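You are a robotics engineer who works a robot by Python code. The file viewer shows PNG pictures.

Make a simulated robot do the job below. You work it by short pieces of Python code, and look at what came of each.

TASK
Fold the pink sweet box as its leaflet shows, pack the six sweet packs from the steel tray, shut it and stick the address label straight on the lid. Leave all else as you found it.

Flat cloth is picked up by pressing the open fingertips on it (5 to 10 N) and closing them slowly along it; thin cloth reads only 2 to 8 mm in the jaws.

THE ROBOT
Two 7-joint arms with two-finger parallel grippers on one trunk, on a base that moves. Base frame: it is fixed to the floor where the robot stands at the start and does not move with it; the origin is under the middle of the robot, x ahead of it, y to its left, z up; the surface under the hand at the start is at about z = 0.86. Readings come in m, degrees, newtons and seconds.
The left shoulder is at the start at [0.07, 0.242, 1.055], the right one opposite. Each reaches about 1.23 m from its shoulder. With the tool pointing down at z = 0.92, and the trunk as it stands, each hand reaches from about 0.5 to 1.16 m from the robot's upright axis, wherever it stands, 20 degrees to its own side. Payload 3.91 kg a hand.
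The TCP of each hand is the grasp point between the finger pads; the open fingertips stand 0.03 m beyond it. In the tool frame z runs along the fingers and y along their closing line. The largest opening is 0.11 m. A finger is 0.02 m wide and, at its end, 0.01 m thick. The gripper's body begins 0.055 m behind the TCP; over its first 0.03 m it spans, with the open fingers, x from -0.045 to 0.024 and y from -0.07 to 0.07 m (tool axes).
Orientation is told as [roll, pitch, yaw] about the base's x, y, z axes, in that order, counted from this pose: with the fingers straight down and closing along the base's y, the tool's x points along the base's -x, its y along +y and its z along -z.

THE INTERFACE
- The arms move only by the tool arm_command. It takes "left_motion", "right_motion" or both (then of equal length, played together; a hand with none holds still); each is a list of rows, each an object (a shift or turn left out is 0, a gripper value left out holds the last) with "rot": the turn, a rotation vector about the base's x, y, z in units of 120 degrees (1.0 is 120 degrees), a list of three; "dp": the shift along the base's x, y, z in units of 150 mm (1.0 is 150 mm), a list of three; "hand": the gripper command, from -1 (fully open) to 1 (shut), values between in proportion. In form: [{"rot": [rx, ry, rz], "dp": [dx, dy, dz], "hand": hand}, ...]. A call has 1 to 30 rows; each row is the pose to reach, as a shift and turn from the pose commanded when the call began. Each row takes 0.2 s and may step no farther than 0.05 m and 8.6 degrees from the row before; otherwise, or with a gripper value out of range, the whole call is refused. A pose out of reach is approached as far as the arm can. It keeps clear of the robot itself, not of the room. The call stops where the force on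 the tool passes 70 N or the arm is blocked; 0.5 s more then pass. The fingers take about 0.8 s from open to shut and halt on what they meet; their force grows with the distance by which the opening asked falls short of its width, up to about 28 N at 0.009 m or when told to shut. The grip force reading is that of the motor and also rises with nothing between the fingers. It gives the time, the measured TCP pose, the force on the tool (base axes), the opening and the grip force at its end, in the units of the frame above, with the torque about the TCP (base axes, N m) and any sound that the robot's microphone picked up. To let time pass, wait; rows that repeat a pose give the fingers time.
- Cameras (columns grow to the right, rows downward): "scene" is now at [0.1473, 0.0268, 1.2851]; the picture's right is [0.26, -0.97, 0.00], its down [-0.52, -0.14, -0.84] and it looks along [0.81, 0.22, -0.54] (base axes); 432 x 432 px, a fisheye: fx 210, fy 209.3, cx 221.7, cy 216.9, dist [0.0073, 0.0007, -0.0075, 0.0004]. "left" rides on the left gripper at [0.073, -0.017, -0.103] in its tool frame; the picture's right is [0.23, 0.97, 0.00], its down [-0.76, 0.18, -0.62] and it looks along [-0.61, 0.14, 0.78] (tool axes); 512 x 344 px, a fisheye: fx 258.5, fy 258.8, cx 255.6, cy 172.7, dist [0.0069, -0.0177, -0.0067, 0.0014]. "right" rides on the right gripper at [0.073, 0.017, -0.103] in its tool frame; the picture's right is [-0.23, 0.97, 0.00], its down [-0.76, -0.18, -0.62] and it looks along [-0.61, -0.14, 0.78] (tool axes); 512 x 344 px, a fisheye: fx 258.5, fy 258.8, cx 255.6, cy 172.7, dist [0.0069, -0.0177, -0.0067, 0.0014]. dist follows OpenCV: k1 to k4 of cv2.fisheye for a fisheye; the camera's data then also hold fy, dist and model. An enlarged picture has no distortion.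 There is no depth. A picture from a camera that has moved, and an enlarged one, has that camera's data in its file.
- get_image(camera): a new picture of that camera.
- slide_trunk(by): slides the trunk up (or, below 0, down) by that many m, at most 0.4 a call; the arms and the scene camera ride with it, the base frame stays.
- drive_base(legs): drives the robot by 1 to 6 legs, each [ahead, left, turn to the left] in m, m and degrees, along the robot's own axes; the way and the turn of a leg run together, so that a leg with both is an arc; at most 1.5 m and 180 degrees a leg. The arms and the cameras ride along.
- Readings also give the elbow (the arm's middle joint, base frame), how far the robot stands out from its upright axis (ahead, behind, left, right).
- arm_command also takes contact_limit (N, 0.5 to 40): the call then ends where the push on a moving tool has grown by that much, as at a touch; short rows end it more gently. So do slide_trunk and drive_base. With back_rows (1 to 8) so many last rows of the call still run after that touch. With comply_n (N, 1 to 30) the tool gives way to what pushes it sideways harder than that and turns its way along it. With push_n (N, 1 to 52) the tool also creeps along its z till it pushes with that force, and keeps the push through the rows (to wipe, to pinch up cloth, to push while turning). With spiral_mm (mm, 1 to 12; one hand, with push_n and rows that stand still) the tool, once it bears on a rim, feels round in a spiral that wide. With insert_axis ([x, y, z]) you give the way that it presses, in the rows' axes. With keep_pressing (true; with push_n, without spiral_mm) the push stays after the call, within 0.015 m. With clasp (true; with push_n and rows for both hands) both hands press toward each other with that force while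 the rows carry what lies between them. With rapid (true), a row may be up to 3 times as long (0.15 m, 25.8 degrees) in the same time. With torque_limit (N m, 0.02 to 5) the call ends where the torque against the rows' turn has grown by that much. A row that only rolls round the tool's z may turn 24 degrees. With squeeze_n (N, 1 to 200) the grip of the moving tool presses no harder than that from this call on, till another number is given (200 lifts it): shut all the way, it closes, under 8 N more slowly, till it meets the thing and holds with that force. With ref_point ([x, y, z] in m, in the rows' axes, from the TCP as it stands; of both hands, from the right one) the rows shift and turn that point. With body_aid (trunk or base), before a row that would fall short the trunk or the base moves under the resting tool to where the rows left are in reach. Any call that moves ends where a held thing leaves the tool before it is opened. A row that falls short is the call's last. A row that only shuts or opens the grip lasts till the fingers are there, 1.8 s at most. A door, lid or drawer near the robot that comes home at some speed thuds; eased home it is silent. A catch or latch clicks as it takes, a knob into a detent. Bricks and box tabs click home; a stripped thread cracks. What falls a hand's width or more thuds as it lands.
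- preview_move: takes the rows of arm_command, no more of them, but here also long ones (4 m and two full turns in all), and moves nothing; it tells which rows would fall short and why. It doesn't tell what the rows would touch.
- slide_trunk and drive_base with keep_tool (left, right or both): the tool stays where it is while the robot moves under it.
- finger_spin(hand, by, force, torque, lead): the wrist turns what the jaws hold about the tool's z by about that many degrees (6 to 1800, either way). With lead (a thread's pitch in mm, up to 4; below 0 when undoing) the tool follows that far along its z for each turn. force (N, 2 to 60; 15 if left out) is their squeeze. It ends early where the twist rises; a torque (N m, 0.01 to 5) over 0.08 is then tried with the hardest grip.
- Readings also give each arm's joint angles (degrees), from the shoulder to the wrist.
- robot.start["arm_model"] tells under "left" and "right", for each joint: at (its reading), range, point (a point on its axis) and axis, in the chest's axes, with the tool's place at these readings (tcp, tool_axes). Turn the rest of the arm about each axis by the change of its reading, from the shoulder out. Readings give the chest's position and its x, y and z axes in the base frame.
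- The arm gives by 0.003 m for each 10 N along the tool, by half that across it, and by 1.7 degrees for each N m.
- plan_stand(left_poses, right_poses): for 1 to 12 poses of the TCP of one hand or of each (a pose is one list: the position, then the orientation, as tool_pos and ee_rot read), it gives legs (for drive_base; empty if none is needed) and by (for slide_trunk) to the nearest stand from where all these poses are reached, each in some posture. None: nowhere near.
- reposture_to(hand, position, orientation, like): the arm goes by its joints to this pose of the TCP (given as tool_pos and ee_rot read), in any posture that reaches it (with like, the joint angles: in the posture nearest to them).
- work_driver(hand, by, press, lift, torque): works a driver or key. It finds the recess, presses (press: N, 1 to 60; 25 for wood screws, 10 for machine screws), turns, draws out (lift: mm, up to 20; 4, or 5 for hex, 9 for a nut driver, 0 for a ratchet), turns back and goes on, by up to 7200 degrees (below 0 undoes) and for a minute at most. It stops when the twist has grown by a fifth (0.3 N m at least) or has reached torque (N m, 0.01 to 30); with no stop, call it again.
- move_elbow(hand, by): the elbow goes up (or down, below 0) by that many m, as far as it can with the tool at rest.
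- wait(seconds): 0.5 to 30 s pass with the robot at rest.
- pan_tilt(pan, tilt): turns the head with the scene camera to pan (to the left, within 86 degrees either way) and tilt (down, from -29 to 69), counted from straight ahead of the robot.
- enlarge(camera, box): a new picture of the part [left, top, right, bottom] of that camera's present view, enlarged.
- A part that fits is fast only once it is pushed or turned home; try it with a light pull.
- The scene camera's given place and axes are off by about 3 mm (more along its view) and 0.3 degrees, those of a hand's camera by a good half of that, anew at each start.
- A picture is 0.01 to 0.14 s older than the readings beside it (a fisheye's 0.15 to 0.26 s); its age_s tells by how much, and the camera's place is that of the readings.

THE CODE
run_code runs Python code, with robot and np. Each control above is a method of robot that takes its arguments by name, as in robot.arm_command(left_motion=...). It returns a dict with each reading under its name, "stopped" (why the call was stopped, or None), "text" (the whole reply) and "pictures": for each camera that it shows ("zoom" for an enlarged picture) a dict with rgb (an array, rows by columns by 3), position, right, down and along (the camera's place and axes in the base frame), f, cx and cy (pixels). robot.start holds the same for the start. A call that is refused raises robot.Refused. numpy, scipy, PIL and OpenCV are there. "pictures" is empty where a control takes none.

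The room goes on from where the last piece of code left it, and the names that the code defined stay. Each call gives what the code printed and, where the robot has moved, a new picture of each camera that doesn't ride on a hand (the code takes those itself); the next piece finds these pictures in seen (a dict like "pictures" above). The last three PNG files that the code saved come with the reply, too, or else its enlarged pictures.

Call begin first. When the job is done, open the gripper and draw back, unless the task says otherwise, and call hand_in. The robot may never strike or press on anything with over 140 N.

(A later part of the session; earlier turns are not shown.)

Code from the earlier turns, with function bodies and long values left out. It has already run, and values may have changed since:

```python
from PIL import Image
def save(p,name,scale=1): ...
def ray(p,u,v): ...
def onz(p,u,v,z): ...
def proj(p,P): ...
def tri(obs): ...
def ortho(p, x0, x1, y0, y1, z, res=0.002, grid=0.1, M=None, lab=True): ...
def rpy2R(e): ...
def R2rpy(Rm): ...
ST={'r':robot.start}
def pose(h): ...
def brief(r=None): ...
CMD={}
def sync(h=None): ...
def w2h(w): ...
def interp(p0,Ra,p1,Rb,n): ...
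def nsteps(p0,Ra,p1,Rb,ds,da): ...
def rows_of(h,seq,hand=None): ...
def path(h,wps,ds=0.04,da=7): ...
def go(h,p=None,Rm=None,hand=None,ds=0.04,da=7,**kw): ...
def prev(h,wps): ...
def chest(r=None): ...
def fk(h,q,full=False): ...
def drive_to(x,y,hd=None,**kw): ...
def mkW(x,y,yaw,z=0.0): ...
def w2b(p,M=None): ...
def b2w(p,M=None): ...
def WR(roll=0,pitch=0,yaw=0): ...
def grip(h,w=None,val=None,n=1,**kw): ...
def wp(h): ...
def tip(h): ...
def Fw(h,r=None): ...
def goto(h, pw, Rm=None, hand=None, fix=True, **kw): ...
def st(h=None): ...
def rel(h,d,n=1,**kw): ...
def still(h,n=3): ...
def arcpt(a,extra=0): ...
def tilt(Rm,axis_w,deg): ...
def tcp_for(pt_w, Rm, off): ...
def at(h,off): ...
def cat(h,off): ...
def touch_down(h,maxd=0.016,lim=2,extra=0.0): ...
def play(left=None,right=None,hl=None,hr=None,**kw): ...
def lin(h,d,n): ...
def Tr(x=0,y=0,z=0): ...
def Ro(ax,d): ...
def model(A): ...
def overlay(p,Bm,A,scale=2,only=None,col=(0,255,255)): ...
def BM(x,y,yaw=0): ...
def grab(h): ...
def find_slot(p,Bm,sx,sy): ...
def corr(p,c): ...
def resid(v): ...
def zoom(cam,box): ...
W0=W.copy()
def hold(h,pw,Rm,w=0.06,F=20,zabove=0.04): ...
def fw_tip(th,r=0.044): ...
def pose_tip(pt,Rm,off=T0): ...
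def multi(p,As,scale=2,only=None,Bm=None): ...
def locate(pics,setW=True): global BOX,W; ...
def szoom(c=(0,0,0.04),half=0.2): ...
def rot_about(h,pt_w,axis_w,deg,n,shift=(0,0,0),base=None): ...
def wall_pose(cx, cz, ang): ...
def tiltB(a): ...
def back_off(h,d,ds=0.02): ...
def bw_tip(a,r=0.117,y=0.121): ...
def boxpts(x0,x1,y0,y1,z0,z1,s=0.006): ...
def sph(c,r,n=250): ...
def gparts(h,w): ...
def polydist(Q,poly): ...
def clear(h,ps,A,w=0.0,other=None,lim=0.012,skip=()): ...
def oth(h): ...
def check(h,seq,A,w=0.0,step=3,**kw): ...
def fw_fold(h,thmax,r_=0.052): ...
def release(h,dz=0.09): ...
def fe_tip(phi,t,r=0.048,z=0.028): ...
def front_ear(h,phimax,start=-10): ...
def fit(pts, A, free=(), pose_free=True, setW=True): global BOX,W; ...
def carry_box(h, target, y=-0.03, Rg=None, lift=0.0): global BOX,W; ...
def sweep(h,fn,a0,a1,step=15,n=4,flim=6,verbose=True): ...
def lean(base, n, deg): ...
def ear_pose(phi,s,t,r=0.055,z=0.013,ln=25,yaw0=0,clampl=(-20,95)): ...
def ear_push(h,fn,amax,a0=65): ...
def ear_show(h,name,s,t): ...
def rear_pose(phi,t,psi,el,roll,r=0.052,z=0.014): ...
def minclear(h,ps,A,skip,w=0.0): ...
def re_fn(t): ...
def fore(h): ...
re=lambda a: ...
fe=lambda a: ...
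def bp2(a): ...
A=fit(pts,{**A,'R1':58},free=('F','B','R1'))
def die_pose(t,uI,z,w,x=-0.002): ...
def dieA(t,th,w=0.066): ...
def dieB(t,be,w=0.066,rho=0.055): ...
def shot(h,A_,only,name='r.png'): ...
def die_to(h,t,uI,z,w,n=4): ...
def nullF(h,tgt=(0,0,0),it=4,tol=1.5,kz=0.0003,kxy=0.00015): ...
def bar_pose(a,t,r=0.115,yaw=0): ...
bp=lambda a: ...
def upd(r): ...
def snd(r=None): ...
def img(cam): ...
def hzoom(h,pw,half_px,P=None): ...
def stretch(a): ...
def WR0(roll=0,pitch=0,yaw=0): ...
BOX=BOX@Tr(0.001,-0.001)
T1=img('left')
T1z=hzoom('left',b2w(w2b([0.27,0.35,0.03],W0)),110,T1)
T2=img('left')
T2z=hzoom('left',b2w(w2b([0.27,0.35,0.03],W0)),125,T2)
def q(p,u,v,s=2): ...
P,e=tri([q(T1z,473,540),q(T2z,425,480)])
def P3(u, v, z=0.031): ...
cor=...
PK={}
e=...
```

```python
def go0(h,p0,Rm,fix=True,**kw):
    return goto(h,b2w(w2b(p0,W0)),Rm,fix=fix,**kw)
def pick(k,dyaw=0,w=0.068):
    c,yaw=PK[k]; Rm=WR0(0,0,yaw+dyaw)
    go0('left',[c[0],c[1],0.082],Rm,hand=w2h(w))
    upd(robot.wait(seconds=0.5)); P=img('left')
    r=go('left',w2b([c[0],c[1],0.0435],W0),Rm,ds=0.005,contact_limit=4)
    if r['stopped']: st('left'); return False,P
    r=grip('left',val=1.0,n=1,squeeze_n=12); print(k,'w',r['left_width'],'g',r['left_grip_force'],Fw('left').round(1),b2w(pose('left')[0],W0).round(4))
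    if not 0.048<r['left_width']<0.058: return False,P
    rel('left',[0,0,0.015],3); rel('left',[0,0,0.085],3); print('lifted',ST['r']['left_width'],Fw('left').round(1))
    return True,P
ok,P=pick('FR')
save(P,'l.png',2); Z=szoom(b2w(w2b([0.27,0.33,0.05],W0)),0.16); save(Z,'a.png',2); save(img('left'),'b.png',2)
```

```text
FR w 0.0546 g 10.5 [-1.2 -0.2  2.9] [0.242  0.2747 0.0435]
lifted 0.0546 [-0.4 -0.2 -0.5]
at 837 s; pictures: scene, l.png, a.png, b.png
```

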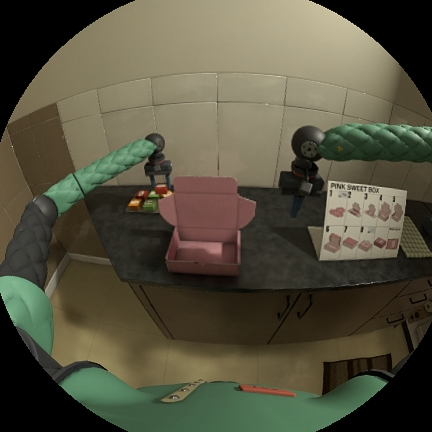

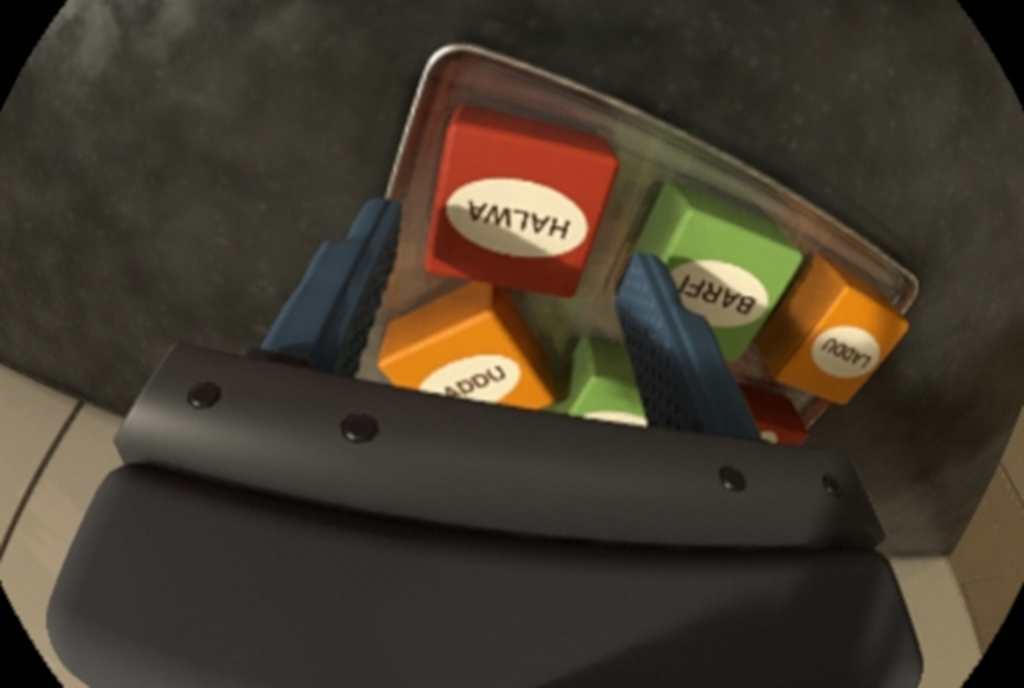

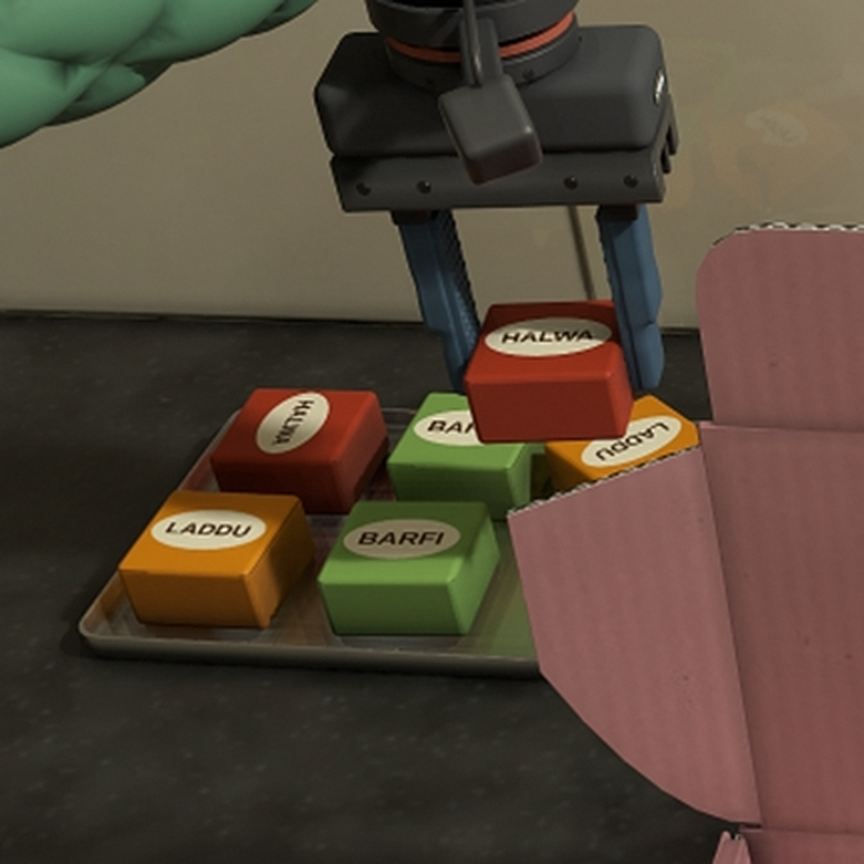

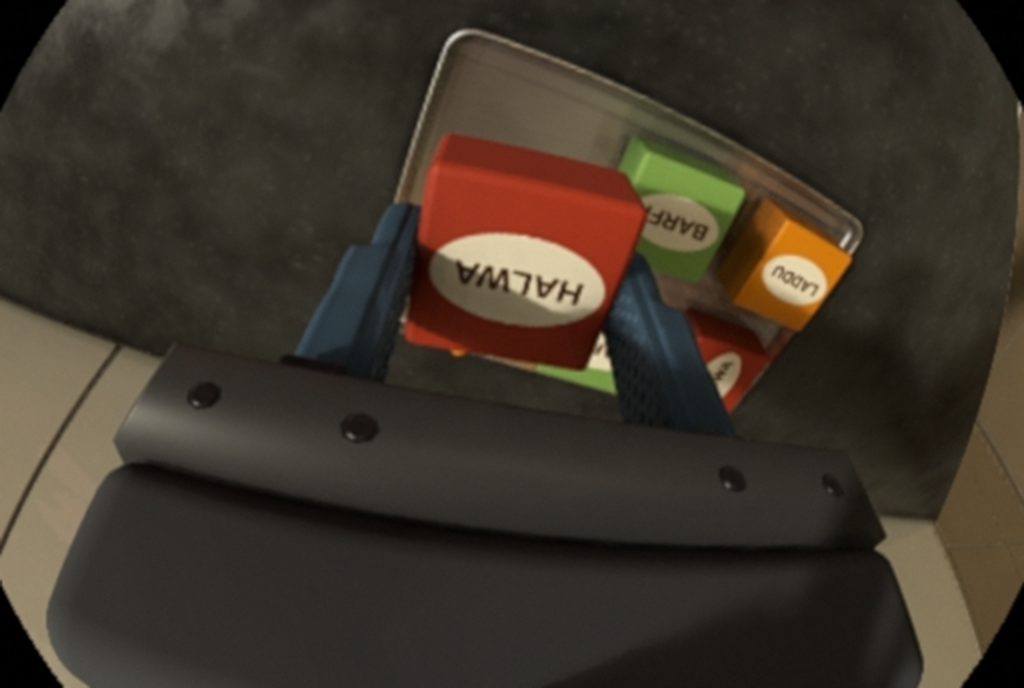

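```python
import inspect
brief()
p=img('scene'); save(p,'s.png',2)
p2=img('left'); save(p2,'l.png',2)
print(A)
```

```text
L pos [0.7699 1.203  1.0006] rot [ 0.   0.  13.9] F [-0.4 -0.3 -0.5] w 0.0546 g 11.1 J [ 78  44 -76  82  80 -94  43] elb [0.3  1.41 1.17]
R pos [0.5308 0.6753 1.1204] rot [0.  0.1 7.4] F [ 0.4 -1.1  1.4] w 0.0003 g 20.9 J [ 124   47 -121  127  -74   73 -109] elb [0.39 0.21 1.45]
base [-0.0891, 0.7625, 7.9] chest [-0.08   0.766  1.246] stopped None clock 836.7
{'F': 87.5, 'B': 85.5, 'wL': np.float64(8.948614943048181), 'eFL': 90, 'lid': np.float64(-0.4494278020661013), 'eBL': 90, 'eBR': 90, 'eFR': 90, 'R1': 90, 'R2': 90, 'R3': 90, 'L1': 90, 'L2': 90, 'L3': 90}
at 837 s; pictures: s.png, l.png
```

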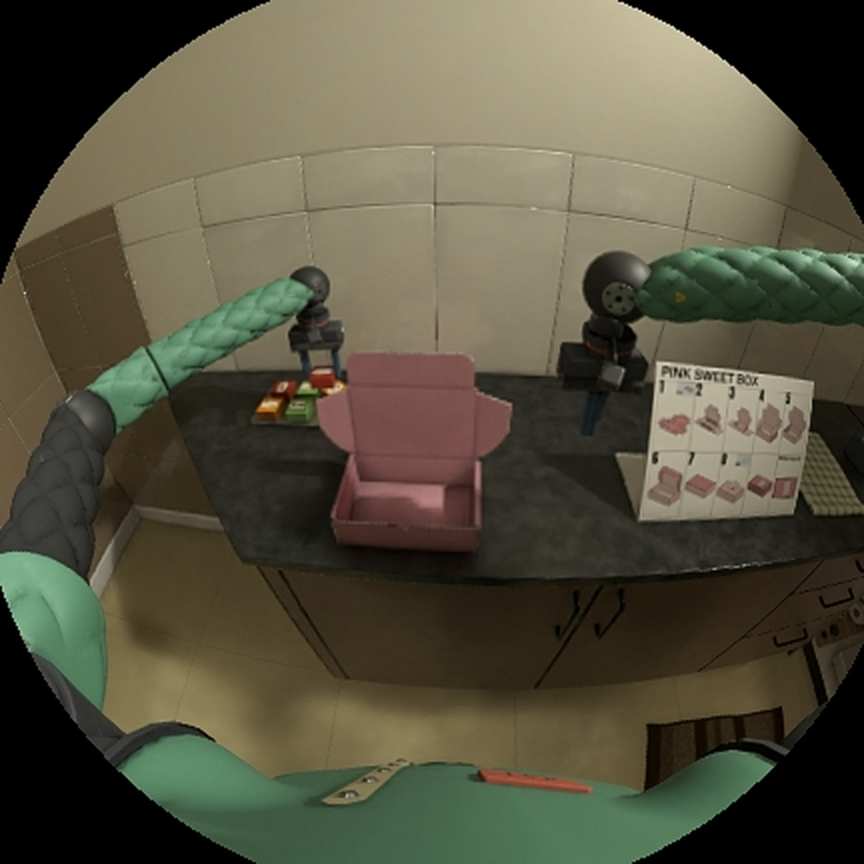

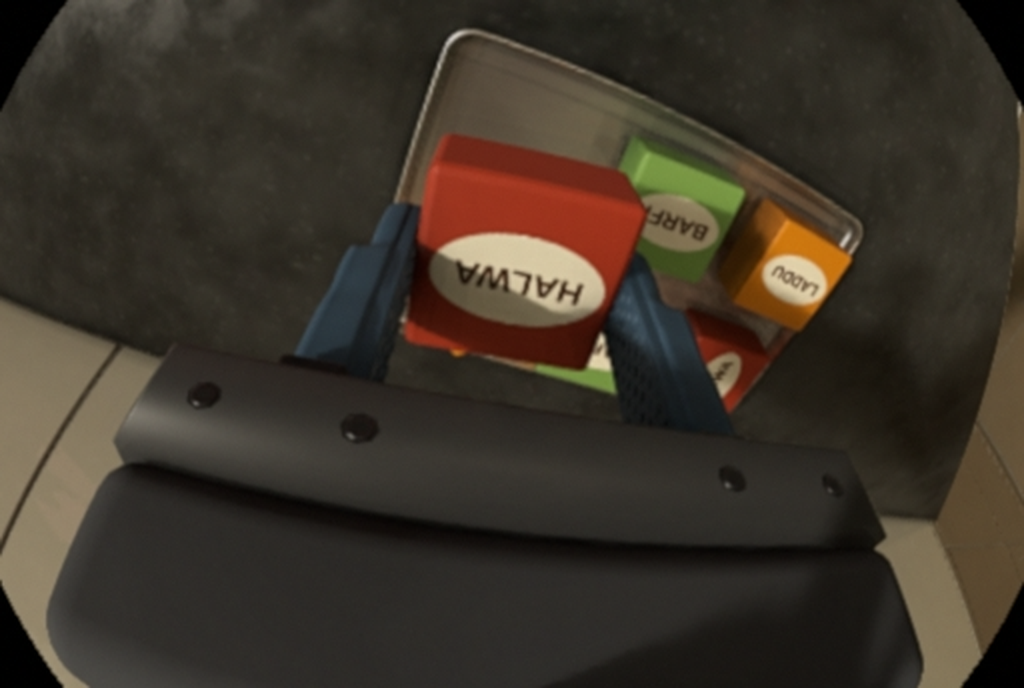

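```python
z=zoom('scene',[318,218,370,270]); save(z,'z1.png',2)
z=zoom('scene',[358,218,410,270]); save(z,'z2.png',2)
print(b2w(pose('left')[0]), b2w(pose('left')[0],W0))
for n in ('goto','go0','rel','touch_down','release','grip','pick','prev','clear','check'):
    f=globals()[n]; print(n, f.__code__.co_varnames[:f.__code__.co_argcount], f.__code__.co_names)
```

```text
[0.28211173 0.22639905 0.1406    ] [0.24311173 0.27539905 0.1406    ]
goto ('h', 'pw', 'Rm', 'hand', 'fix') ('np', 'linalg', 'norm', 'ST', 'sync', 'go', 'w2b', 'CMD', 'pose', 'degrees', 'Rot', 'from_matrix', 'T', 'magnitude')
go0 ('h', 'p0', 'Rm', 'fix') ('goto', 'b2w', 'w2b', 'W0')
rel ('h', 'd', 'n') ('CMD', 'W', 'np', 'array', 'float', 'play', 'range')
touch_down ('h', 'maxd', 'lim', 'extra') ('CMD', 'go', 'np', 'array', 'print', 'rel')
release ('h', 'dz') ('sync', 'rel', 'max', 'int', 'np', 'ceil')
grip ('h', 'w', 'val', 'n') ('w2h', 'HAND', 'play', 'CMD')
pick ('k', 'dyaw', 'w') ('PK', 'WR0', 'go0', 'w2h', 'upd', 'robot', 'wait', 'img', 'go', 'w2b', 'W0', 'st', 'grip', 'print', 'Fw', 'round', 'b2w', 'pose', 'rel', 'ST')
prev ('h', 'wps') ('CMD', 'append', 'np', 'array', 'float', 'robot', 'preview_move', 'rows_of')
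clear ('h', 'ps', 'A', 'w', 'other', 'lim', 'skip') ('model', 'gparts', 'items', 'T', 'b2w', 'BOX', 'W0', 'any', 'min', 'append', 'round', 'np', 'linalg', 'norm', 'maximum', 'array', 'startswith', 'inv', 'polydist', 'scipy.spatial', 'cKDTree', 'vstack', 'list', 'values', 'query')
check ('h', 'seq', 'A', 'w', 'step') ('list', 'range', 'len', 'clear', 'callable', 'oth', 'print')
at 837 s; pictures: z1.png, z2.png
```

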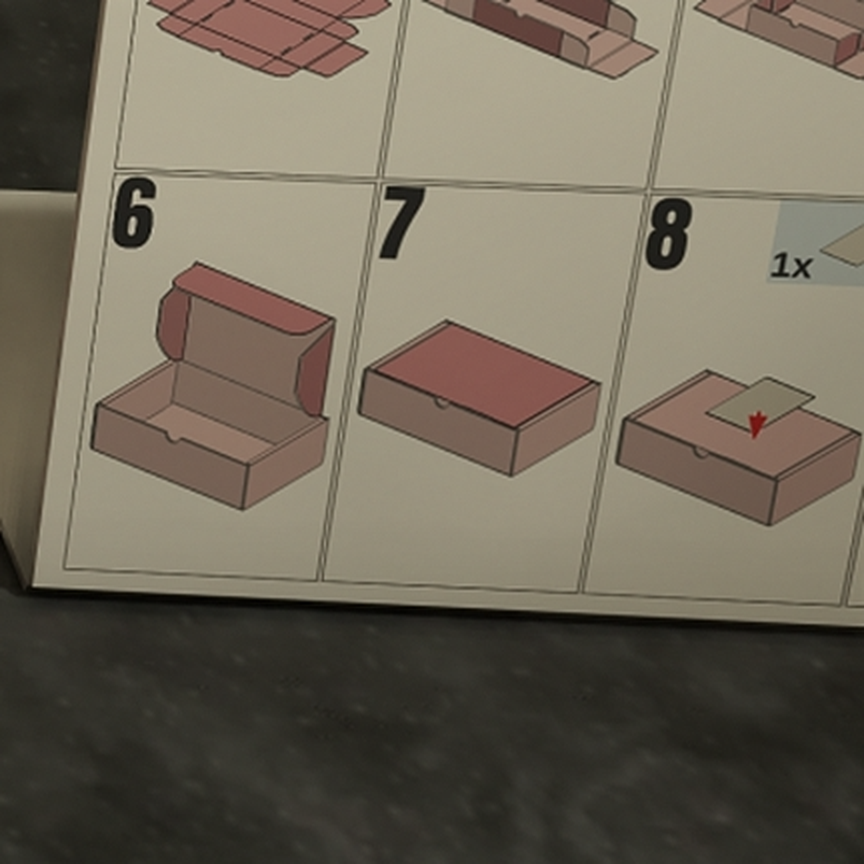

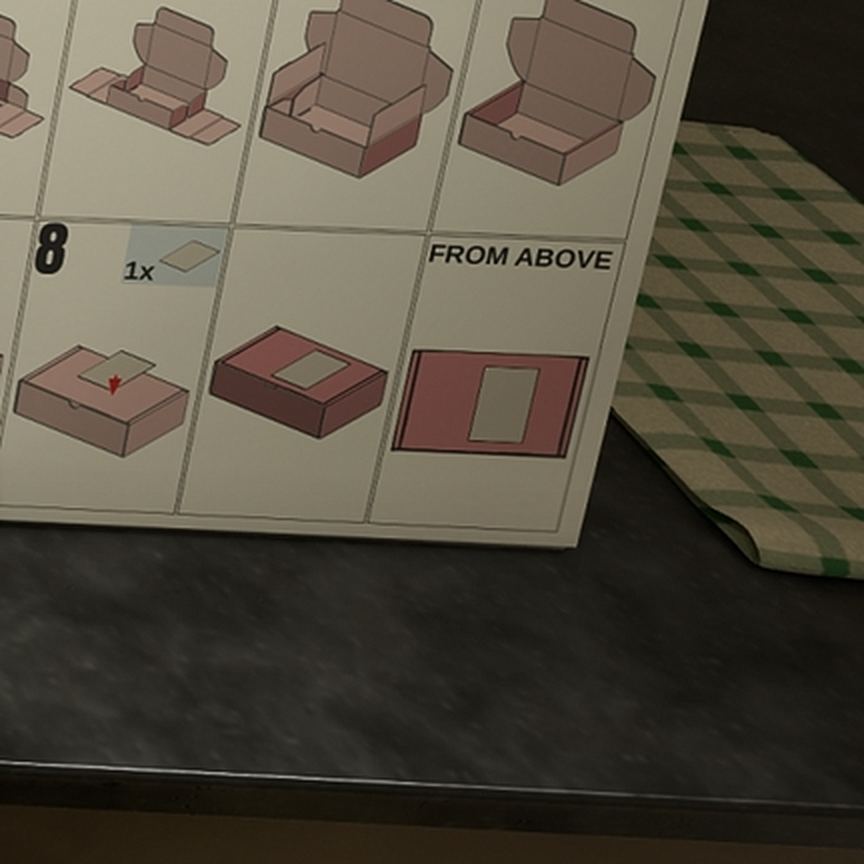

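```python
for (x,y) in [(0.032,-0.06),(0.030,0.012),(0.030,0.061),(-0.027,-0.06),(-0.027,0.061)]:
    for z in (0.0445,0.10,0.15):
        try:
            print(x,y,z,clear('left',(w2b([x,y,z]),WR()),A,w=0.06))
        except Exception as e: print('err',e); break
wps=[(w2b([0.25,0.27,0.16]),WR()),(w2b([-0.02,0.28,0.16]),WR()),(w2b([-0.02,-0.06,0.16]),WR()),(w2b([0.03,-0.06,0.16]),WR()),(w2b([0.03,-0.06,0.0445]),WR())]
print(prev('left',wps))
print(CMD['right'], b2w(pose('right')[0]))
```

```text
0.032 -0.06 0.0445 [('f-', 'R2', 10), ('f-', 'R3', 9), ('body', 'lid', 8)]
0.032 -0.06 0.1 []
0.032 -0.06 0.15 []
0.03 0.012 0.0445 [('body', 'lid', 10)]
0.03 0.012 0.1 []
0.03 0.012 0.15 []
0.03 0.061 0.0445 [('f+', 'L2', 9), ('f+', 'L3', 8), ('body', 'lid', 10)]
0.03 0.061 0.1 []
0.03 0.061 0.15 []
-0.027 -0.06 0.0445 [('f-', 'R2', 10), ('f-', 'R3', 9)]
-0.027 -0.06 0.1 []
-0.027 -0.06 0.15 []
-0.027 0.061 0.0445 [('f+', 'L2', 9), ('f+', 'L3', 8)]
-0.027 0.061 0.1 []
-0.027 0.061 0.15 []
every row is in reach
(array([0.5298, 0.6751, 1.1215]), array([[-0.99144486, -0.13052619,  0.        ],
       [-0.13052619,  0.99144486,  0.        ],
       [ 0.        ,  0.        , -1.        ]])) [-0.02296228 -0.2661108   0.2604    ]
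at 837 s; pictures: scene
```

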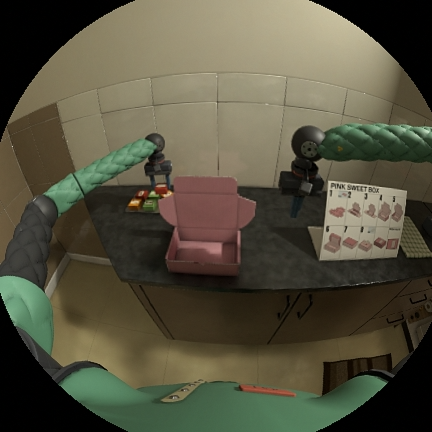

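```python
def carry_in(x,y,zc=0.15):
    p0=b2w(pose('left')[0])
    wps=[(w2b([p0[0],max(p0[1],0.26),zc]),WR()),(w2b([-0.02,0.28,zc]),WR()),(w2b([-0.02,y,zc]),WR())]
    for p_,R_ in wps: 
        go('left',p_,R_)
    goto('left',[x,y,0.125],WR())
carry_in(0.030,-0.060)
upd(robot.wait(seconds=0.5)); brief()
save(img('left'),'l.png',2); save(szoom([0,0,0.1],60) if False else zoom('scene',[140,150,300,310]),'z.png',2)
```

```text
L pos [0.5562 0.8874 0.9858] rot [0.  0.1 7.5] F [ 0.   0.1 -0.6] w 0.0546 g 10.4 J [ 74  34 -80 116  79 -97  79] elb [0.35 1.35 1.13]
R pos [0.5322 0.6722 1.1198] rot [0.1 0.  7.4] F [0.9 0.2 0. ] w 0.0003 g 20.5 J [ 124   47 -121  127  -75   73 -109] elb [0.39 0.21 1.45]
base [-0.0891, 0.7625, 7.9] chest [-0.08   0.764  1.246] stopped None clock 844.7
at 845 s; pictures: scene, l.png, z.png
```

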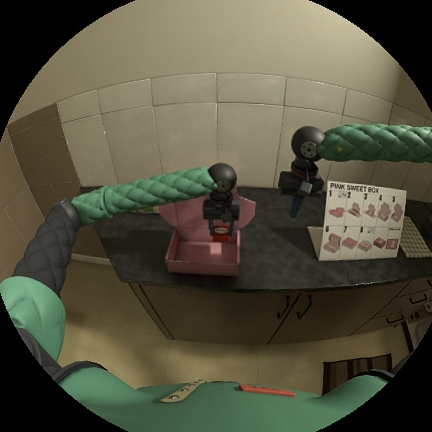

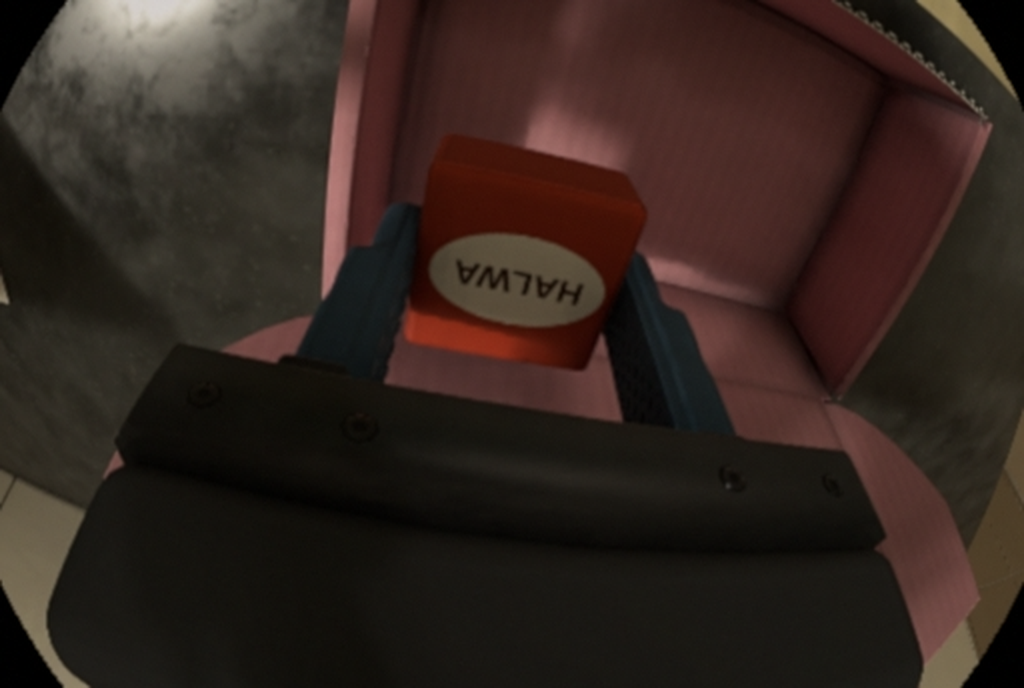

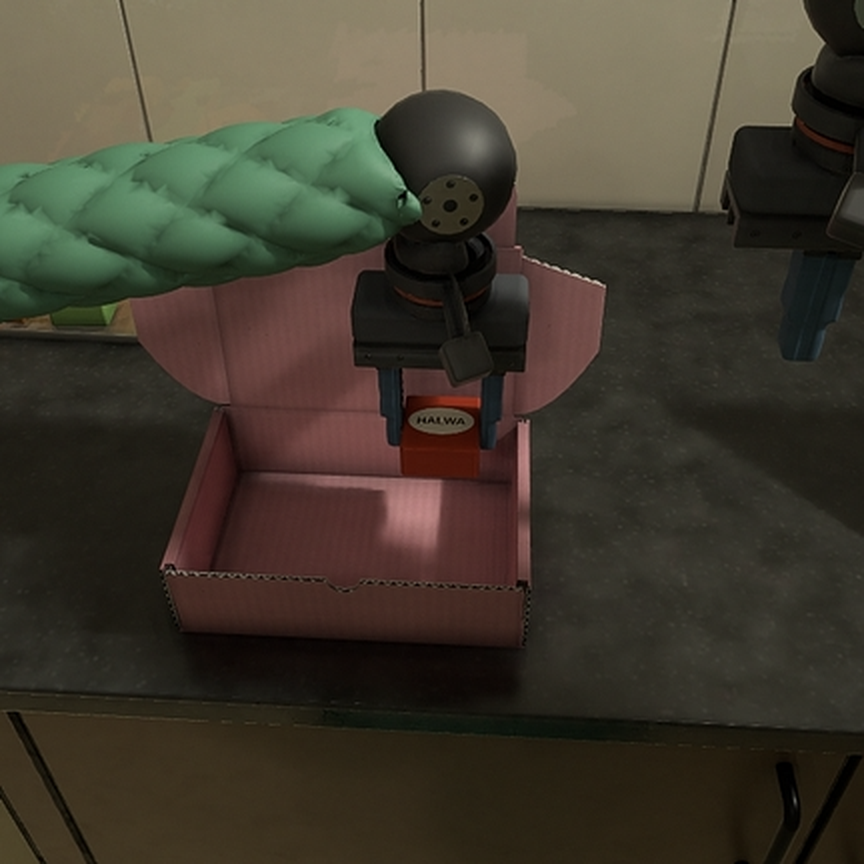

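```python
def lower(x,y,slide=0.0,wopen=0.060):
    r=go('left',w2b([x,y,0.052]),WR(),contact_limit=4)
    print('stop',ST['r']['stopped'],b2w(pose('left')[0]).round(4),Fw('left').round(1))
    if ST['r']['stopped']: return False
    if slide:
        go('left',w2b([x,y,0.048]),WR())
        go('left',w2b([x,y+slide,0.048]),WR(),contact_limit=5)
        print('slide',ST['r']['stopped'],b2w(pose('left')[0]).round(4),Fw('left').round(1))
        sync('left')
    p=b2w(CMD['left'][0])
    go('left',w2b([p[0],p[1],0.040]),WR(),contact_limit=2)
    print('down',ST['r']['stopped'],b2w(pose('left')[0]).round(4),Fw('left').round(1))
    sync('left')
    grip('left',w=wopen,n=3)
    print('open',ST['r']['left']['opening'] if 'left' in ST['r'] and isinstance(ST['r']['left'],dict) and 'opening' in ST['r']['left'] else '',Fw('left').round(1))
    p=b2w(CMD['left'][0])
    go('left',w2b([p[0],p[1],0.075]),WR(),contact_limit=4)
    print('up',ST['r']['stopped'],Fw('left').round(1))
    if ST['r']['stopped']: return False
    go('left',w2b([min(p[0],0.02),p[1],0.14]),WR())
    return True
print(lower(0.030,-0.060))
upd(robot.wait(seconds=0.5)); brief()
save(img('left'),'l.png',2); save(zoom('scene',[140,150,300,310]),'z.png',2)
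```

```text
stop None [ 0.0301 -0.0572  0.0516] [ 0.2  0.9 -0.2]
STOP: stopped in row 1 (left hand): the force on the tool changed by as much as w
down stopped in row 1 (left hand): the force on the tool changed by as much as was asked; the commanded pose now lies on the row's line, as far along as the tool got [ 0.0281 -0.056   0.0407] [ 0.2 -0.3 -0.5]
open  [-0.7 -0.6  0.1]
up None [ 0.5 -0.3  0.1]
True
L pos [0.5468 0.888  0.9996] rot [ 0.2 -0.3  7. ] F [-0.5 -0.6 -0.2] w 0.0596 g 0.1 J [ 75  35 -79 117  80 -98  80] elb [0.36 1.35 1.14]
R pos [0.532  0.6722 1.12  ] rot [0.1 0.  7.4] F [-1.3 -0.1  0.9] w 0.0003 g 20.9 J [ 124   47 -121  127  -75   73 -109] elb [0.39 0.21 1.45]
base [-0.0891, 0.7625, 7.9] chest [-0.08   0.766  1.247] stopped None clock 854.0
at 854 s; pictures: scene, l.png, z.png
```

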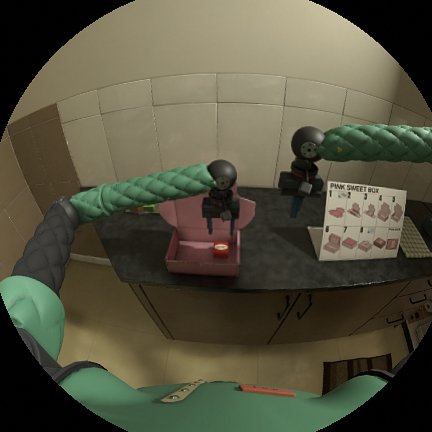

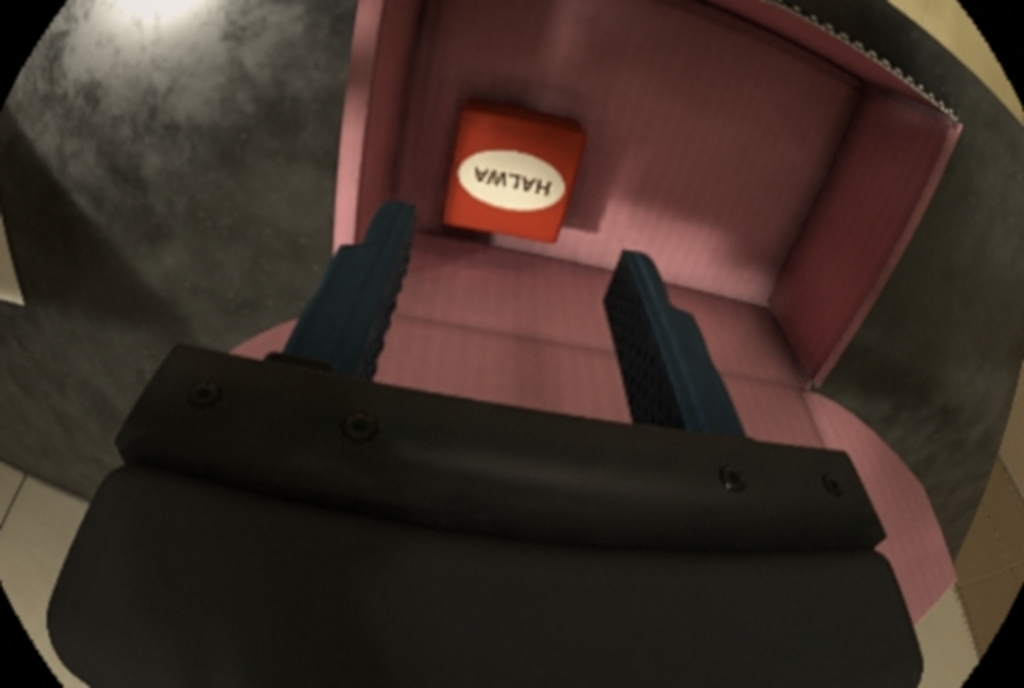

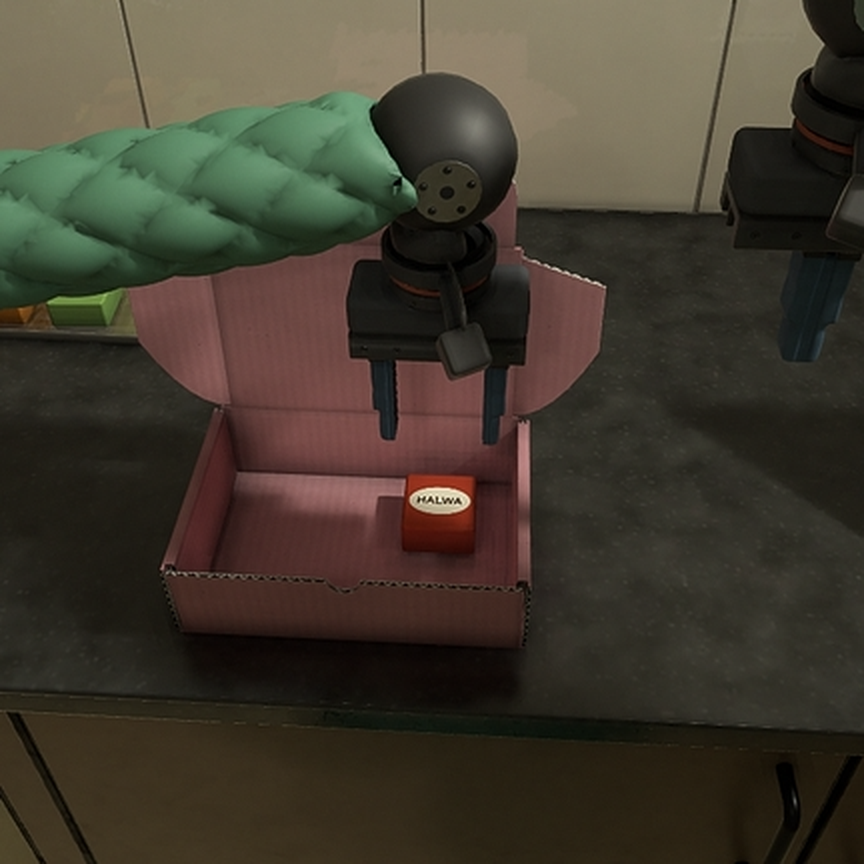

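```python
def carry_out(k):
    p=b2w(pose('left')[0])
    go('left',w2b([-0.02,p[1],0.15]),WR())
    go('left',w2b([-0.02,0.29,0.15]),WR())
    go('left',w2b([0.20,0.30,0.15]),WR())
carry_out('FM')
ok,pp=pick('FM'); print(ok)
upd(robot.wait(seconds=0.5)); brief()
save(pp,'l0.png',2); save(img('left'),'l.png',2)
```

```text
FM w 0.0548 g 10.6 [ 1.   0.7 -0.9] [0.2418 0.3544 0.0449]
lifted 0.0549 [ 0.5 -0.9 -1.3]
True
L pos [0.7575 1.2796 1.0061] rot [-0.5  0.1  9.8] F [ 0.1  0.  -1. ] w 0.0549 g 11.1 J [ 77  48 -74  80  80 -94  33] elb [0.28 1.44 1.17]
R pos [0.5315 0.6756 1.1204] rot [0.  0.  7.4] F [-0.3  0.3 -0.3] w 0.0003 g 20.6 J [ 124   47 -121  127  -75   73 -108] elb [0.39 0.21 1.45]
base [-0.0891, 0.7625, 7.9] chest [-0.081  0.767  1.247] stopped None clock 868.2
at 868 s; pictures: scene, l0.png, l.png
```

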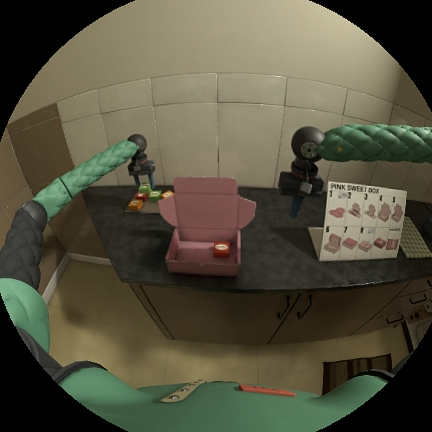

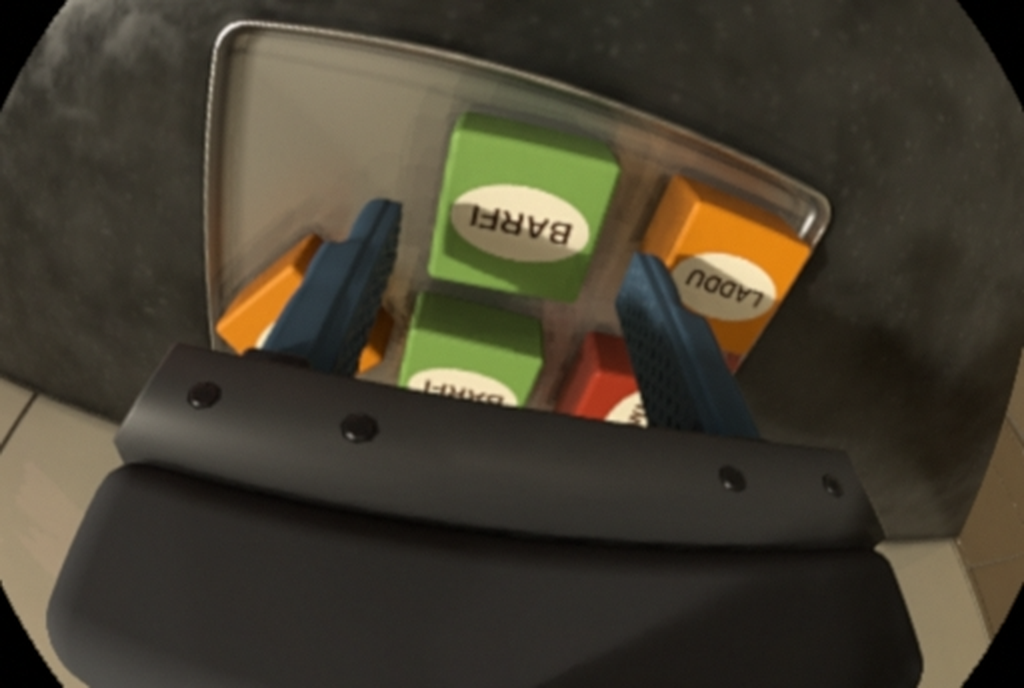

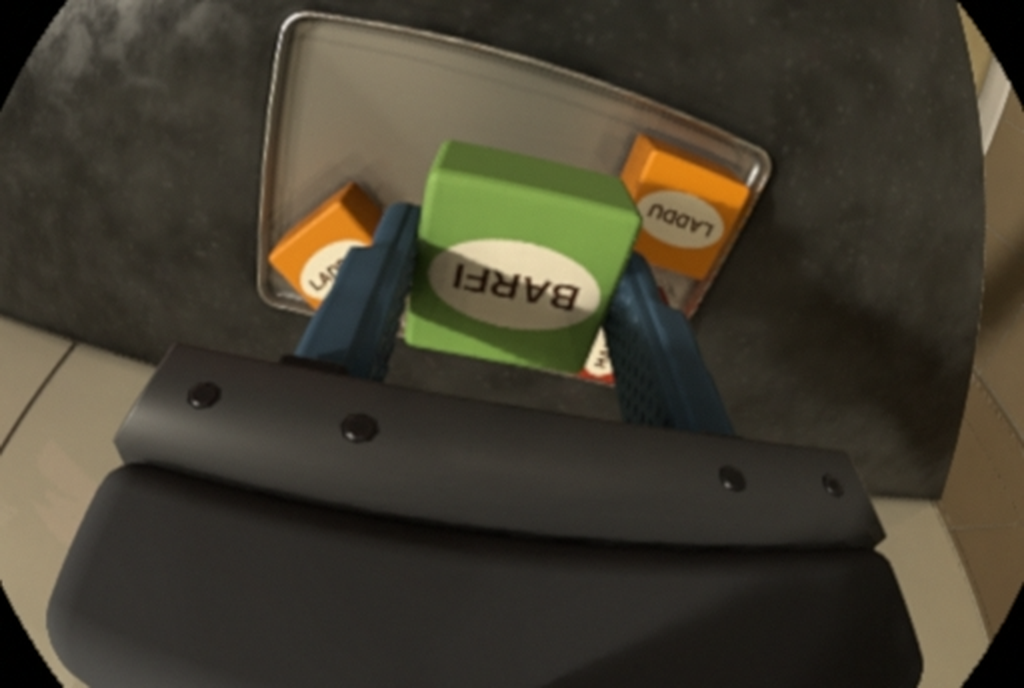

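```python
def lower(x,y,slide=0.0,wopen=0.060):
    r=go('left',w2b([x,y,0.085]),WR(),contact_limit=4)
    if ST['r']['stopped']: return False
    goto('left',[x,y,0.085],WR())
    r=go('left',w2b([x,y,0.052]),WR(),contact_limit=3)
    print('stop',ST['r']['stopped'],b2w(pose('left')[0]).round(4),Fw('left').round(1))
    if ST['r']['stopped']: return False
    goto('left',[x,y,0.049],WR())
    if slide:
        go('left',w2b([x,y+slide,0.049]),WR(),contact_limit=5)
        print('slide',ST['r']['stopped'],b2w(pose('left')[0]).round(4),Fw('left').round(1))
        if ST['r']['stopped']: return False
    p=b2w(CMD['left'][0])
    go('left',w2b([p[0],p[1],0.039]),WR(),contact_limit=2)
    print('down',b2w(pose('left')[0]).round(4),Fw('left').round(1))
    sync('left')
    grip('left',w=wopen,n=3)
    p=b2w(CMD['left'][0])
    go('left',w2b([p[0],p[1],0.075]),WR(),contact_limit=4)
    print('up',ST['r']['stopped'],Fw('left').round(1))
    if ST['r']['stopped']: return False
    go('left',w2b([min(p[0],0.02),p[1],0.14]),WR())
    return True
carry_in(0.029,0.018)
print(lower(0.029,0.018,slide=-0.022))
upd(robot.wait(seconds=0.5)); brief()
save(img('left'),'l.png',2); save(zoom('scene',[140,150,300,310]),'z.png',2)
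```

```text
stop None [0.0277 0.0196 0.0492] [-0.2  0.8 -0.5]
slide None [ 0.0258 -0.0041  0.0509] [ 1.   0.4 -0.9]
STOP: stopped in row 1 (left hand): the force on the tool changed by as much as w
down [ 0.0257 -0.0022  0.0437] [ 0.2  0.4 -1.3]
up None [-0.7  0.2  0.8]
True
L pos [0.5399 0.9403 0.9992] rot [0.3 0.1 7.3] F [-0.3  0.5  0. ] w 0.0597 g 0.0 J [ 74  40 -78 119  80 -98  76] elb [0.32 1.39 1.14]
R pos [0.5312 0.673  1.1223] rot [0.1 0.  7.4] F [ 1.2 -0.4 -0.6] w 0.0003 g 20.4 J [ 124   47 -121  127  -75   73 -109] elb [0.39 0.21 1.45]
base [-0.0891, 0.7625, 7.9] chest [-0.081  0.765  1.248] stopped None clock 888.9
at 889 s; pictures: scene, l.png, z.png
```

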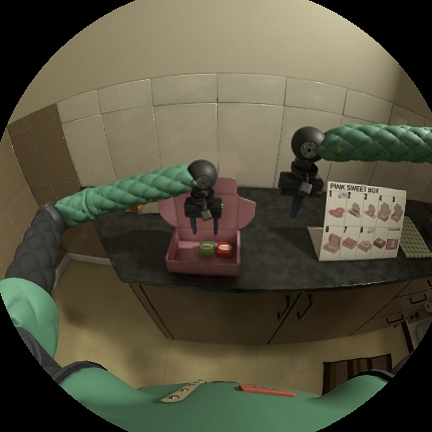

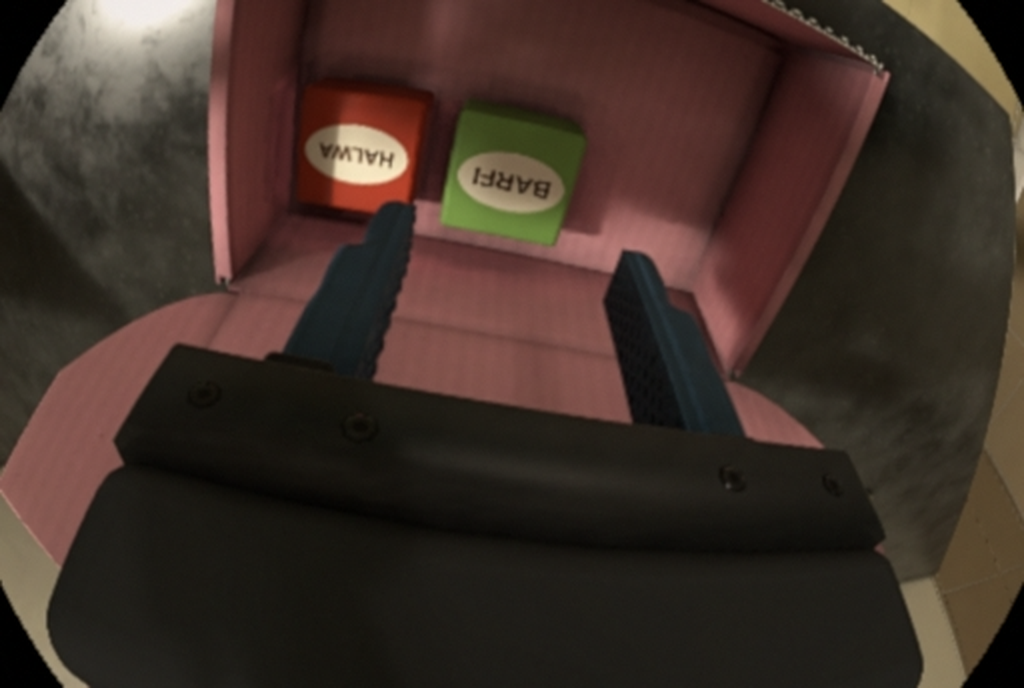

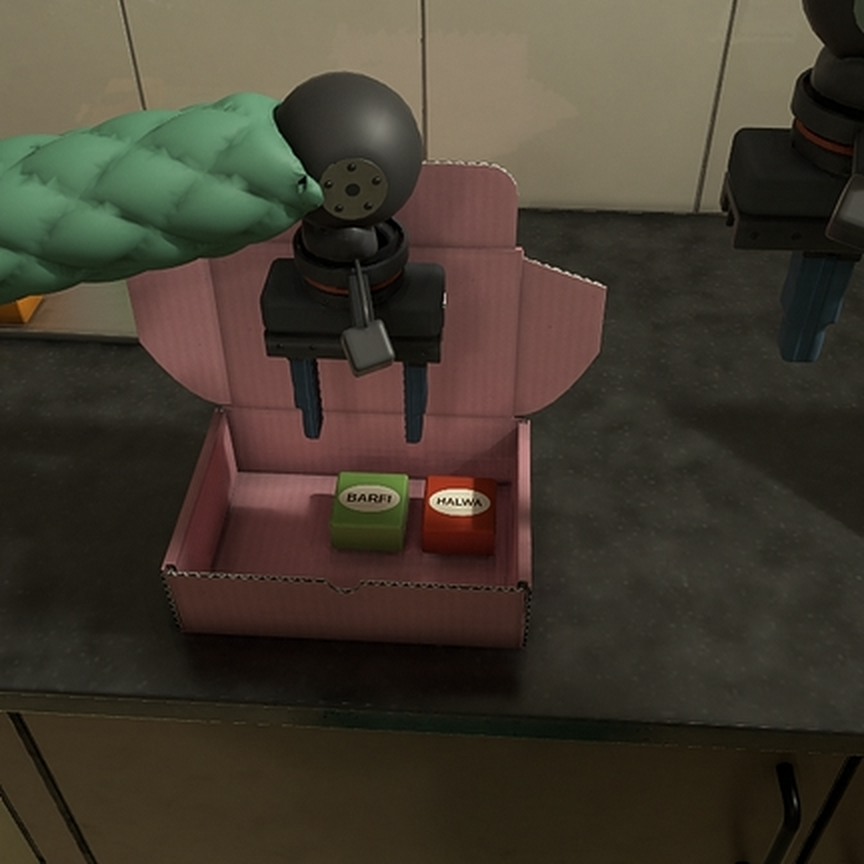

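```python
carry_out('FL')
ok,pp=pick('FL'); print(ok)
save(pp,'l0.png',2)
if ok:
    carry_in(0.027,0.0645)
    upd(robot.wait(seconds=0.5)); brief()
    p=img('left'); save(p,'l.png',2)
    save(zoom('scene',[140,150,300,310]),'z.png',2)
```

```text
FL w 0.0543 g 10.5 [ 0.2 -0.3  0.7] [0.2459 0.4357 0.045 ]
lifted 0.0543 [-0.6 -0.4 -0.3]
True
L pos [0.5392 1.0099 0.9846] rot [-0.1  0.1  7.6] F [-0.1  0.6 -0.9] w 0.0543 g 10.8 J [ 72  47 -76 120  79 -96  70] elb [0.27 1.44 1.14]
R pos [0.5314 0.6728 1.1196] rot [0.  0.  7.4] F [-0.2  0.7  0.6] w 0.0003 g 20.9 J [ 124   47 -121  127  -75   73 -109] elb [0.39 0.21 1.45]
base [-0.0891, 0.7625, 7.9] chest [-0.082  0.766  1.247] stopped None clock 911.5
at 911 s; pictures: scene, l0.png, l.png, z.png
```

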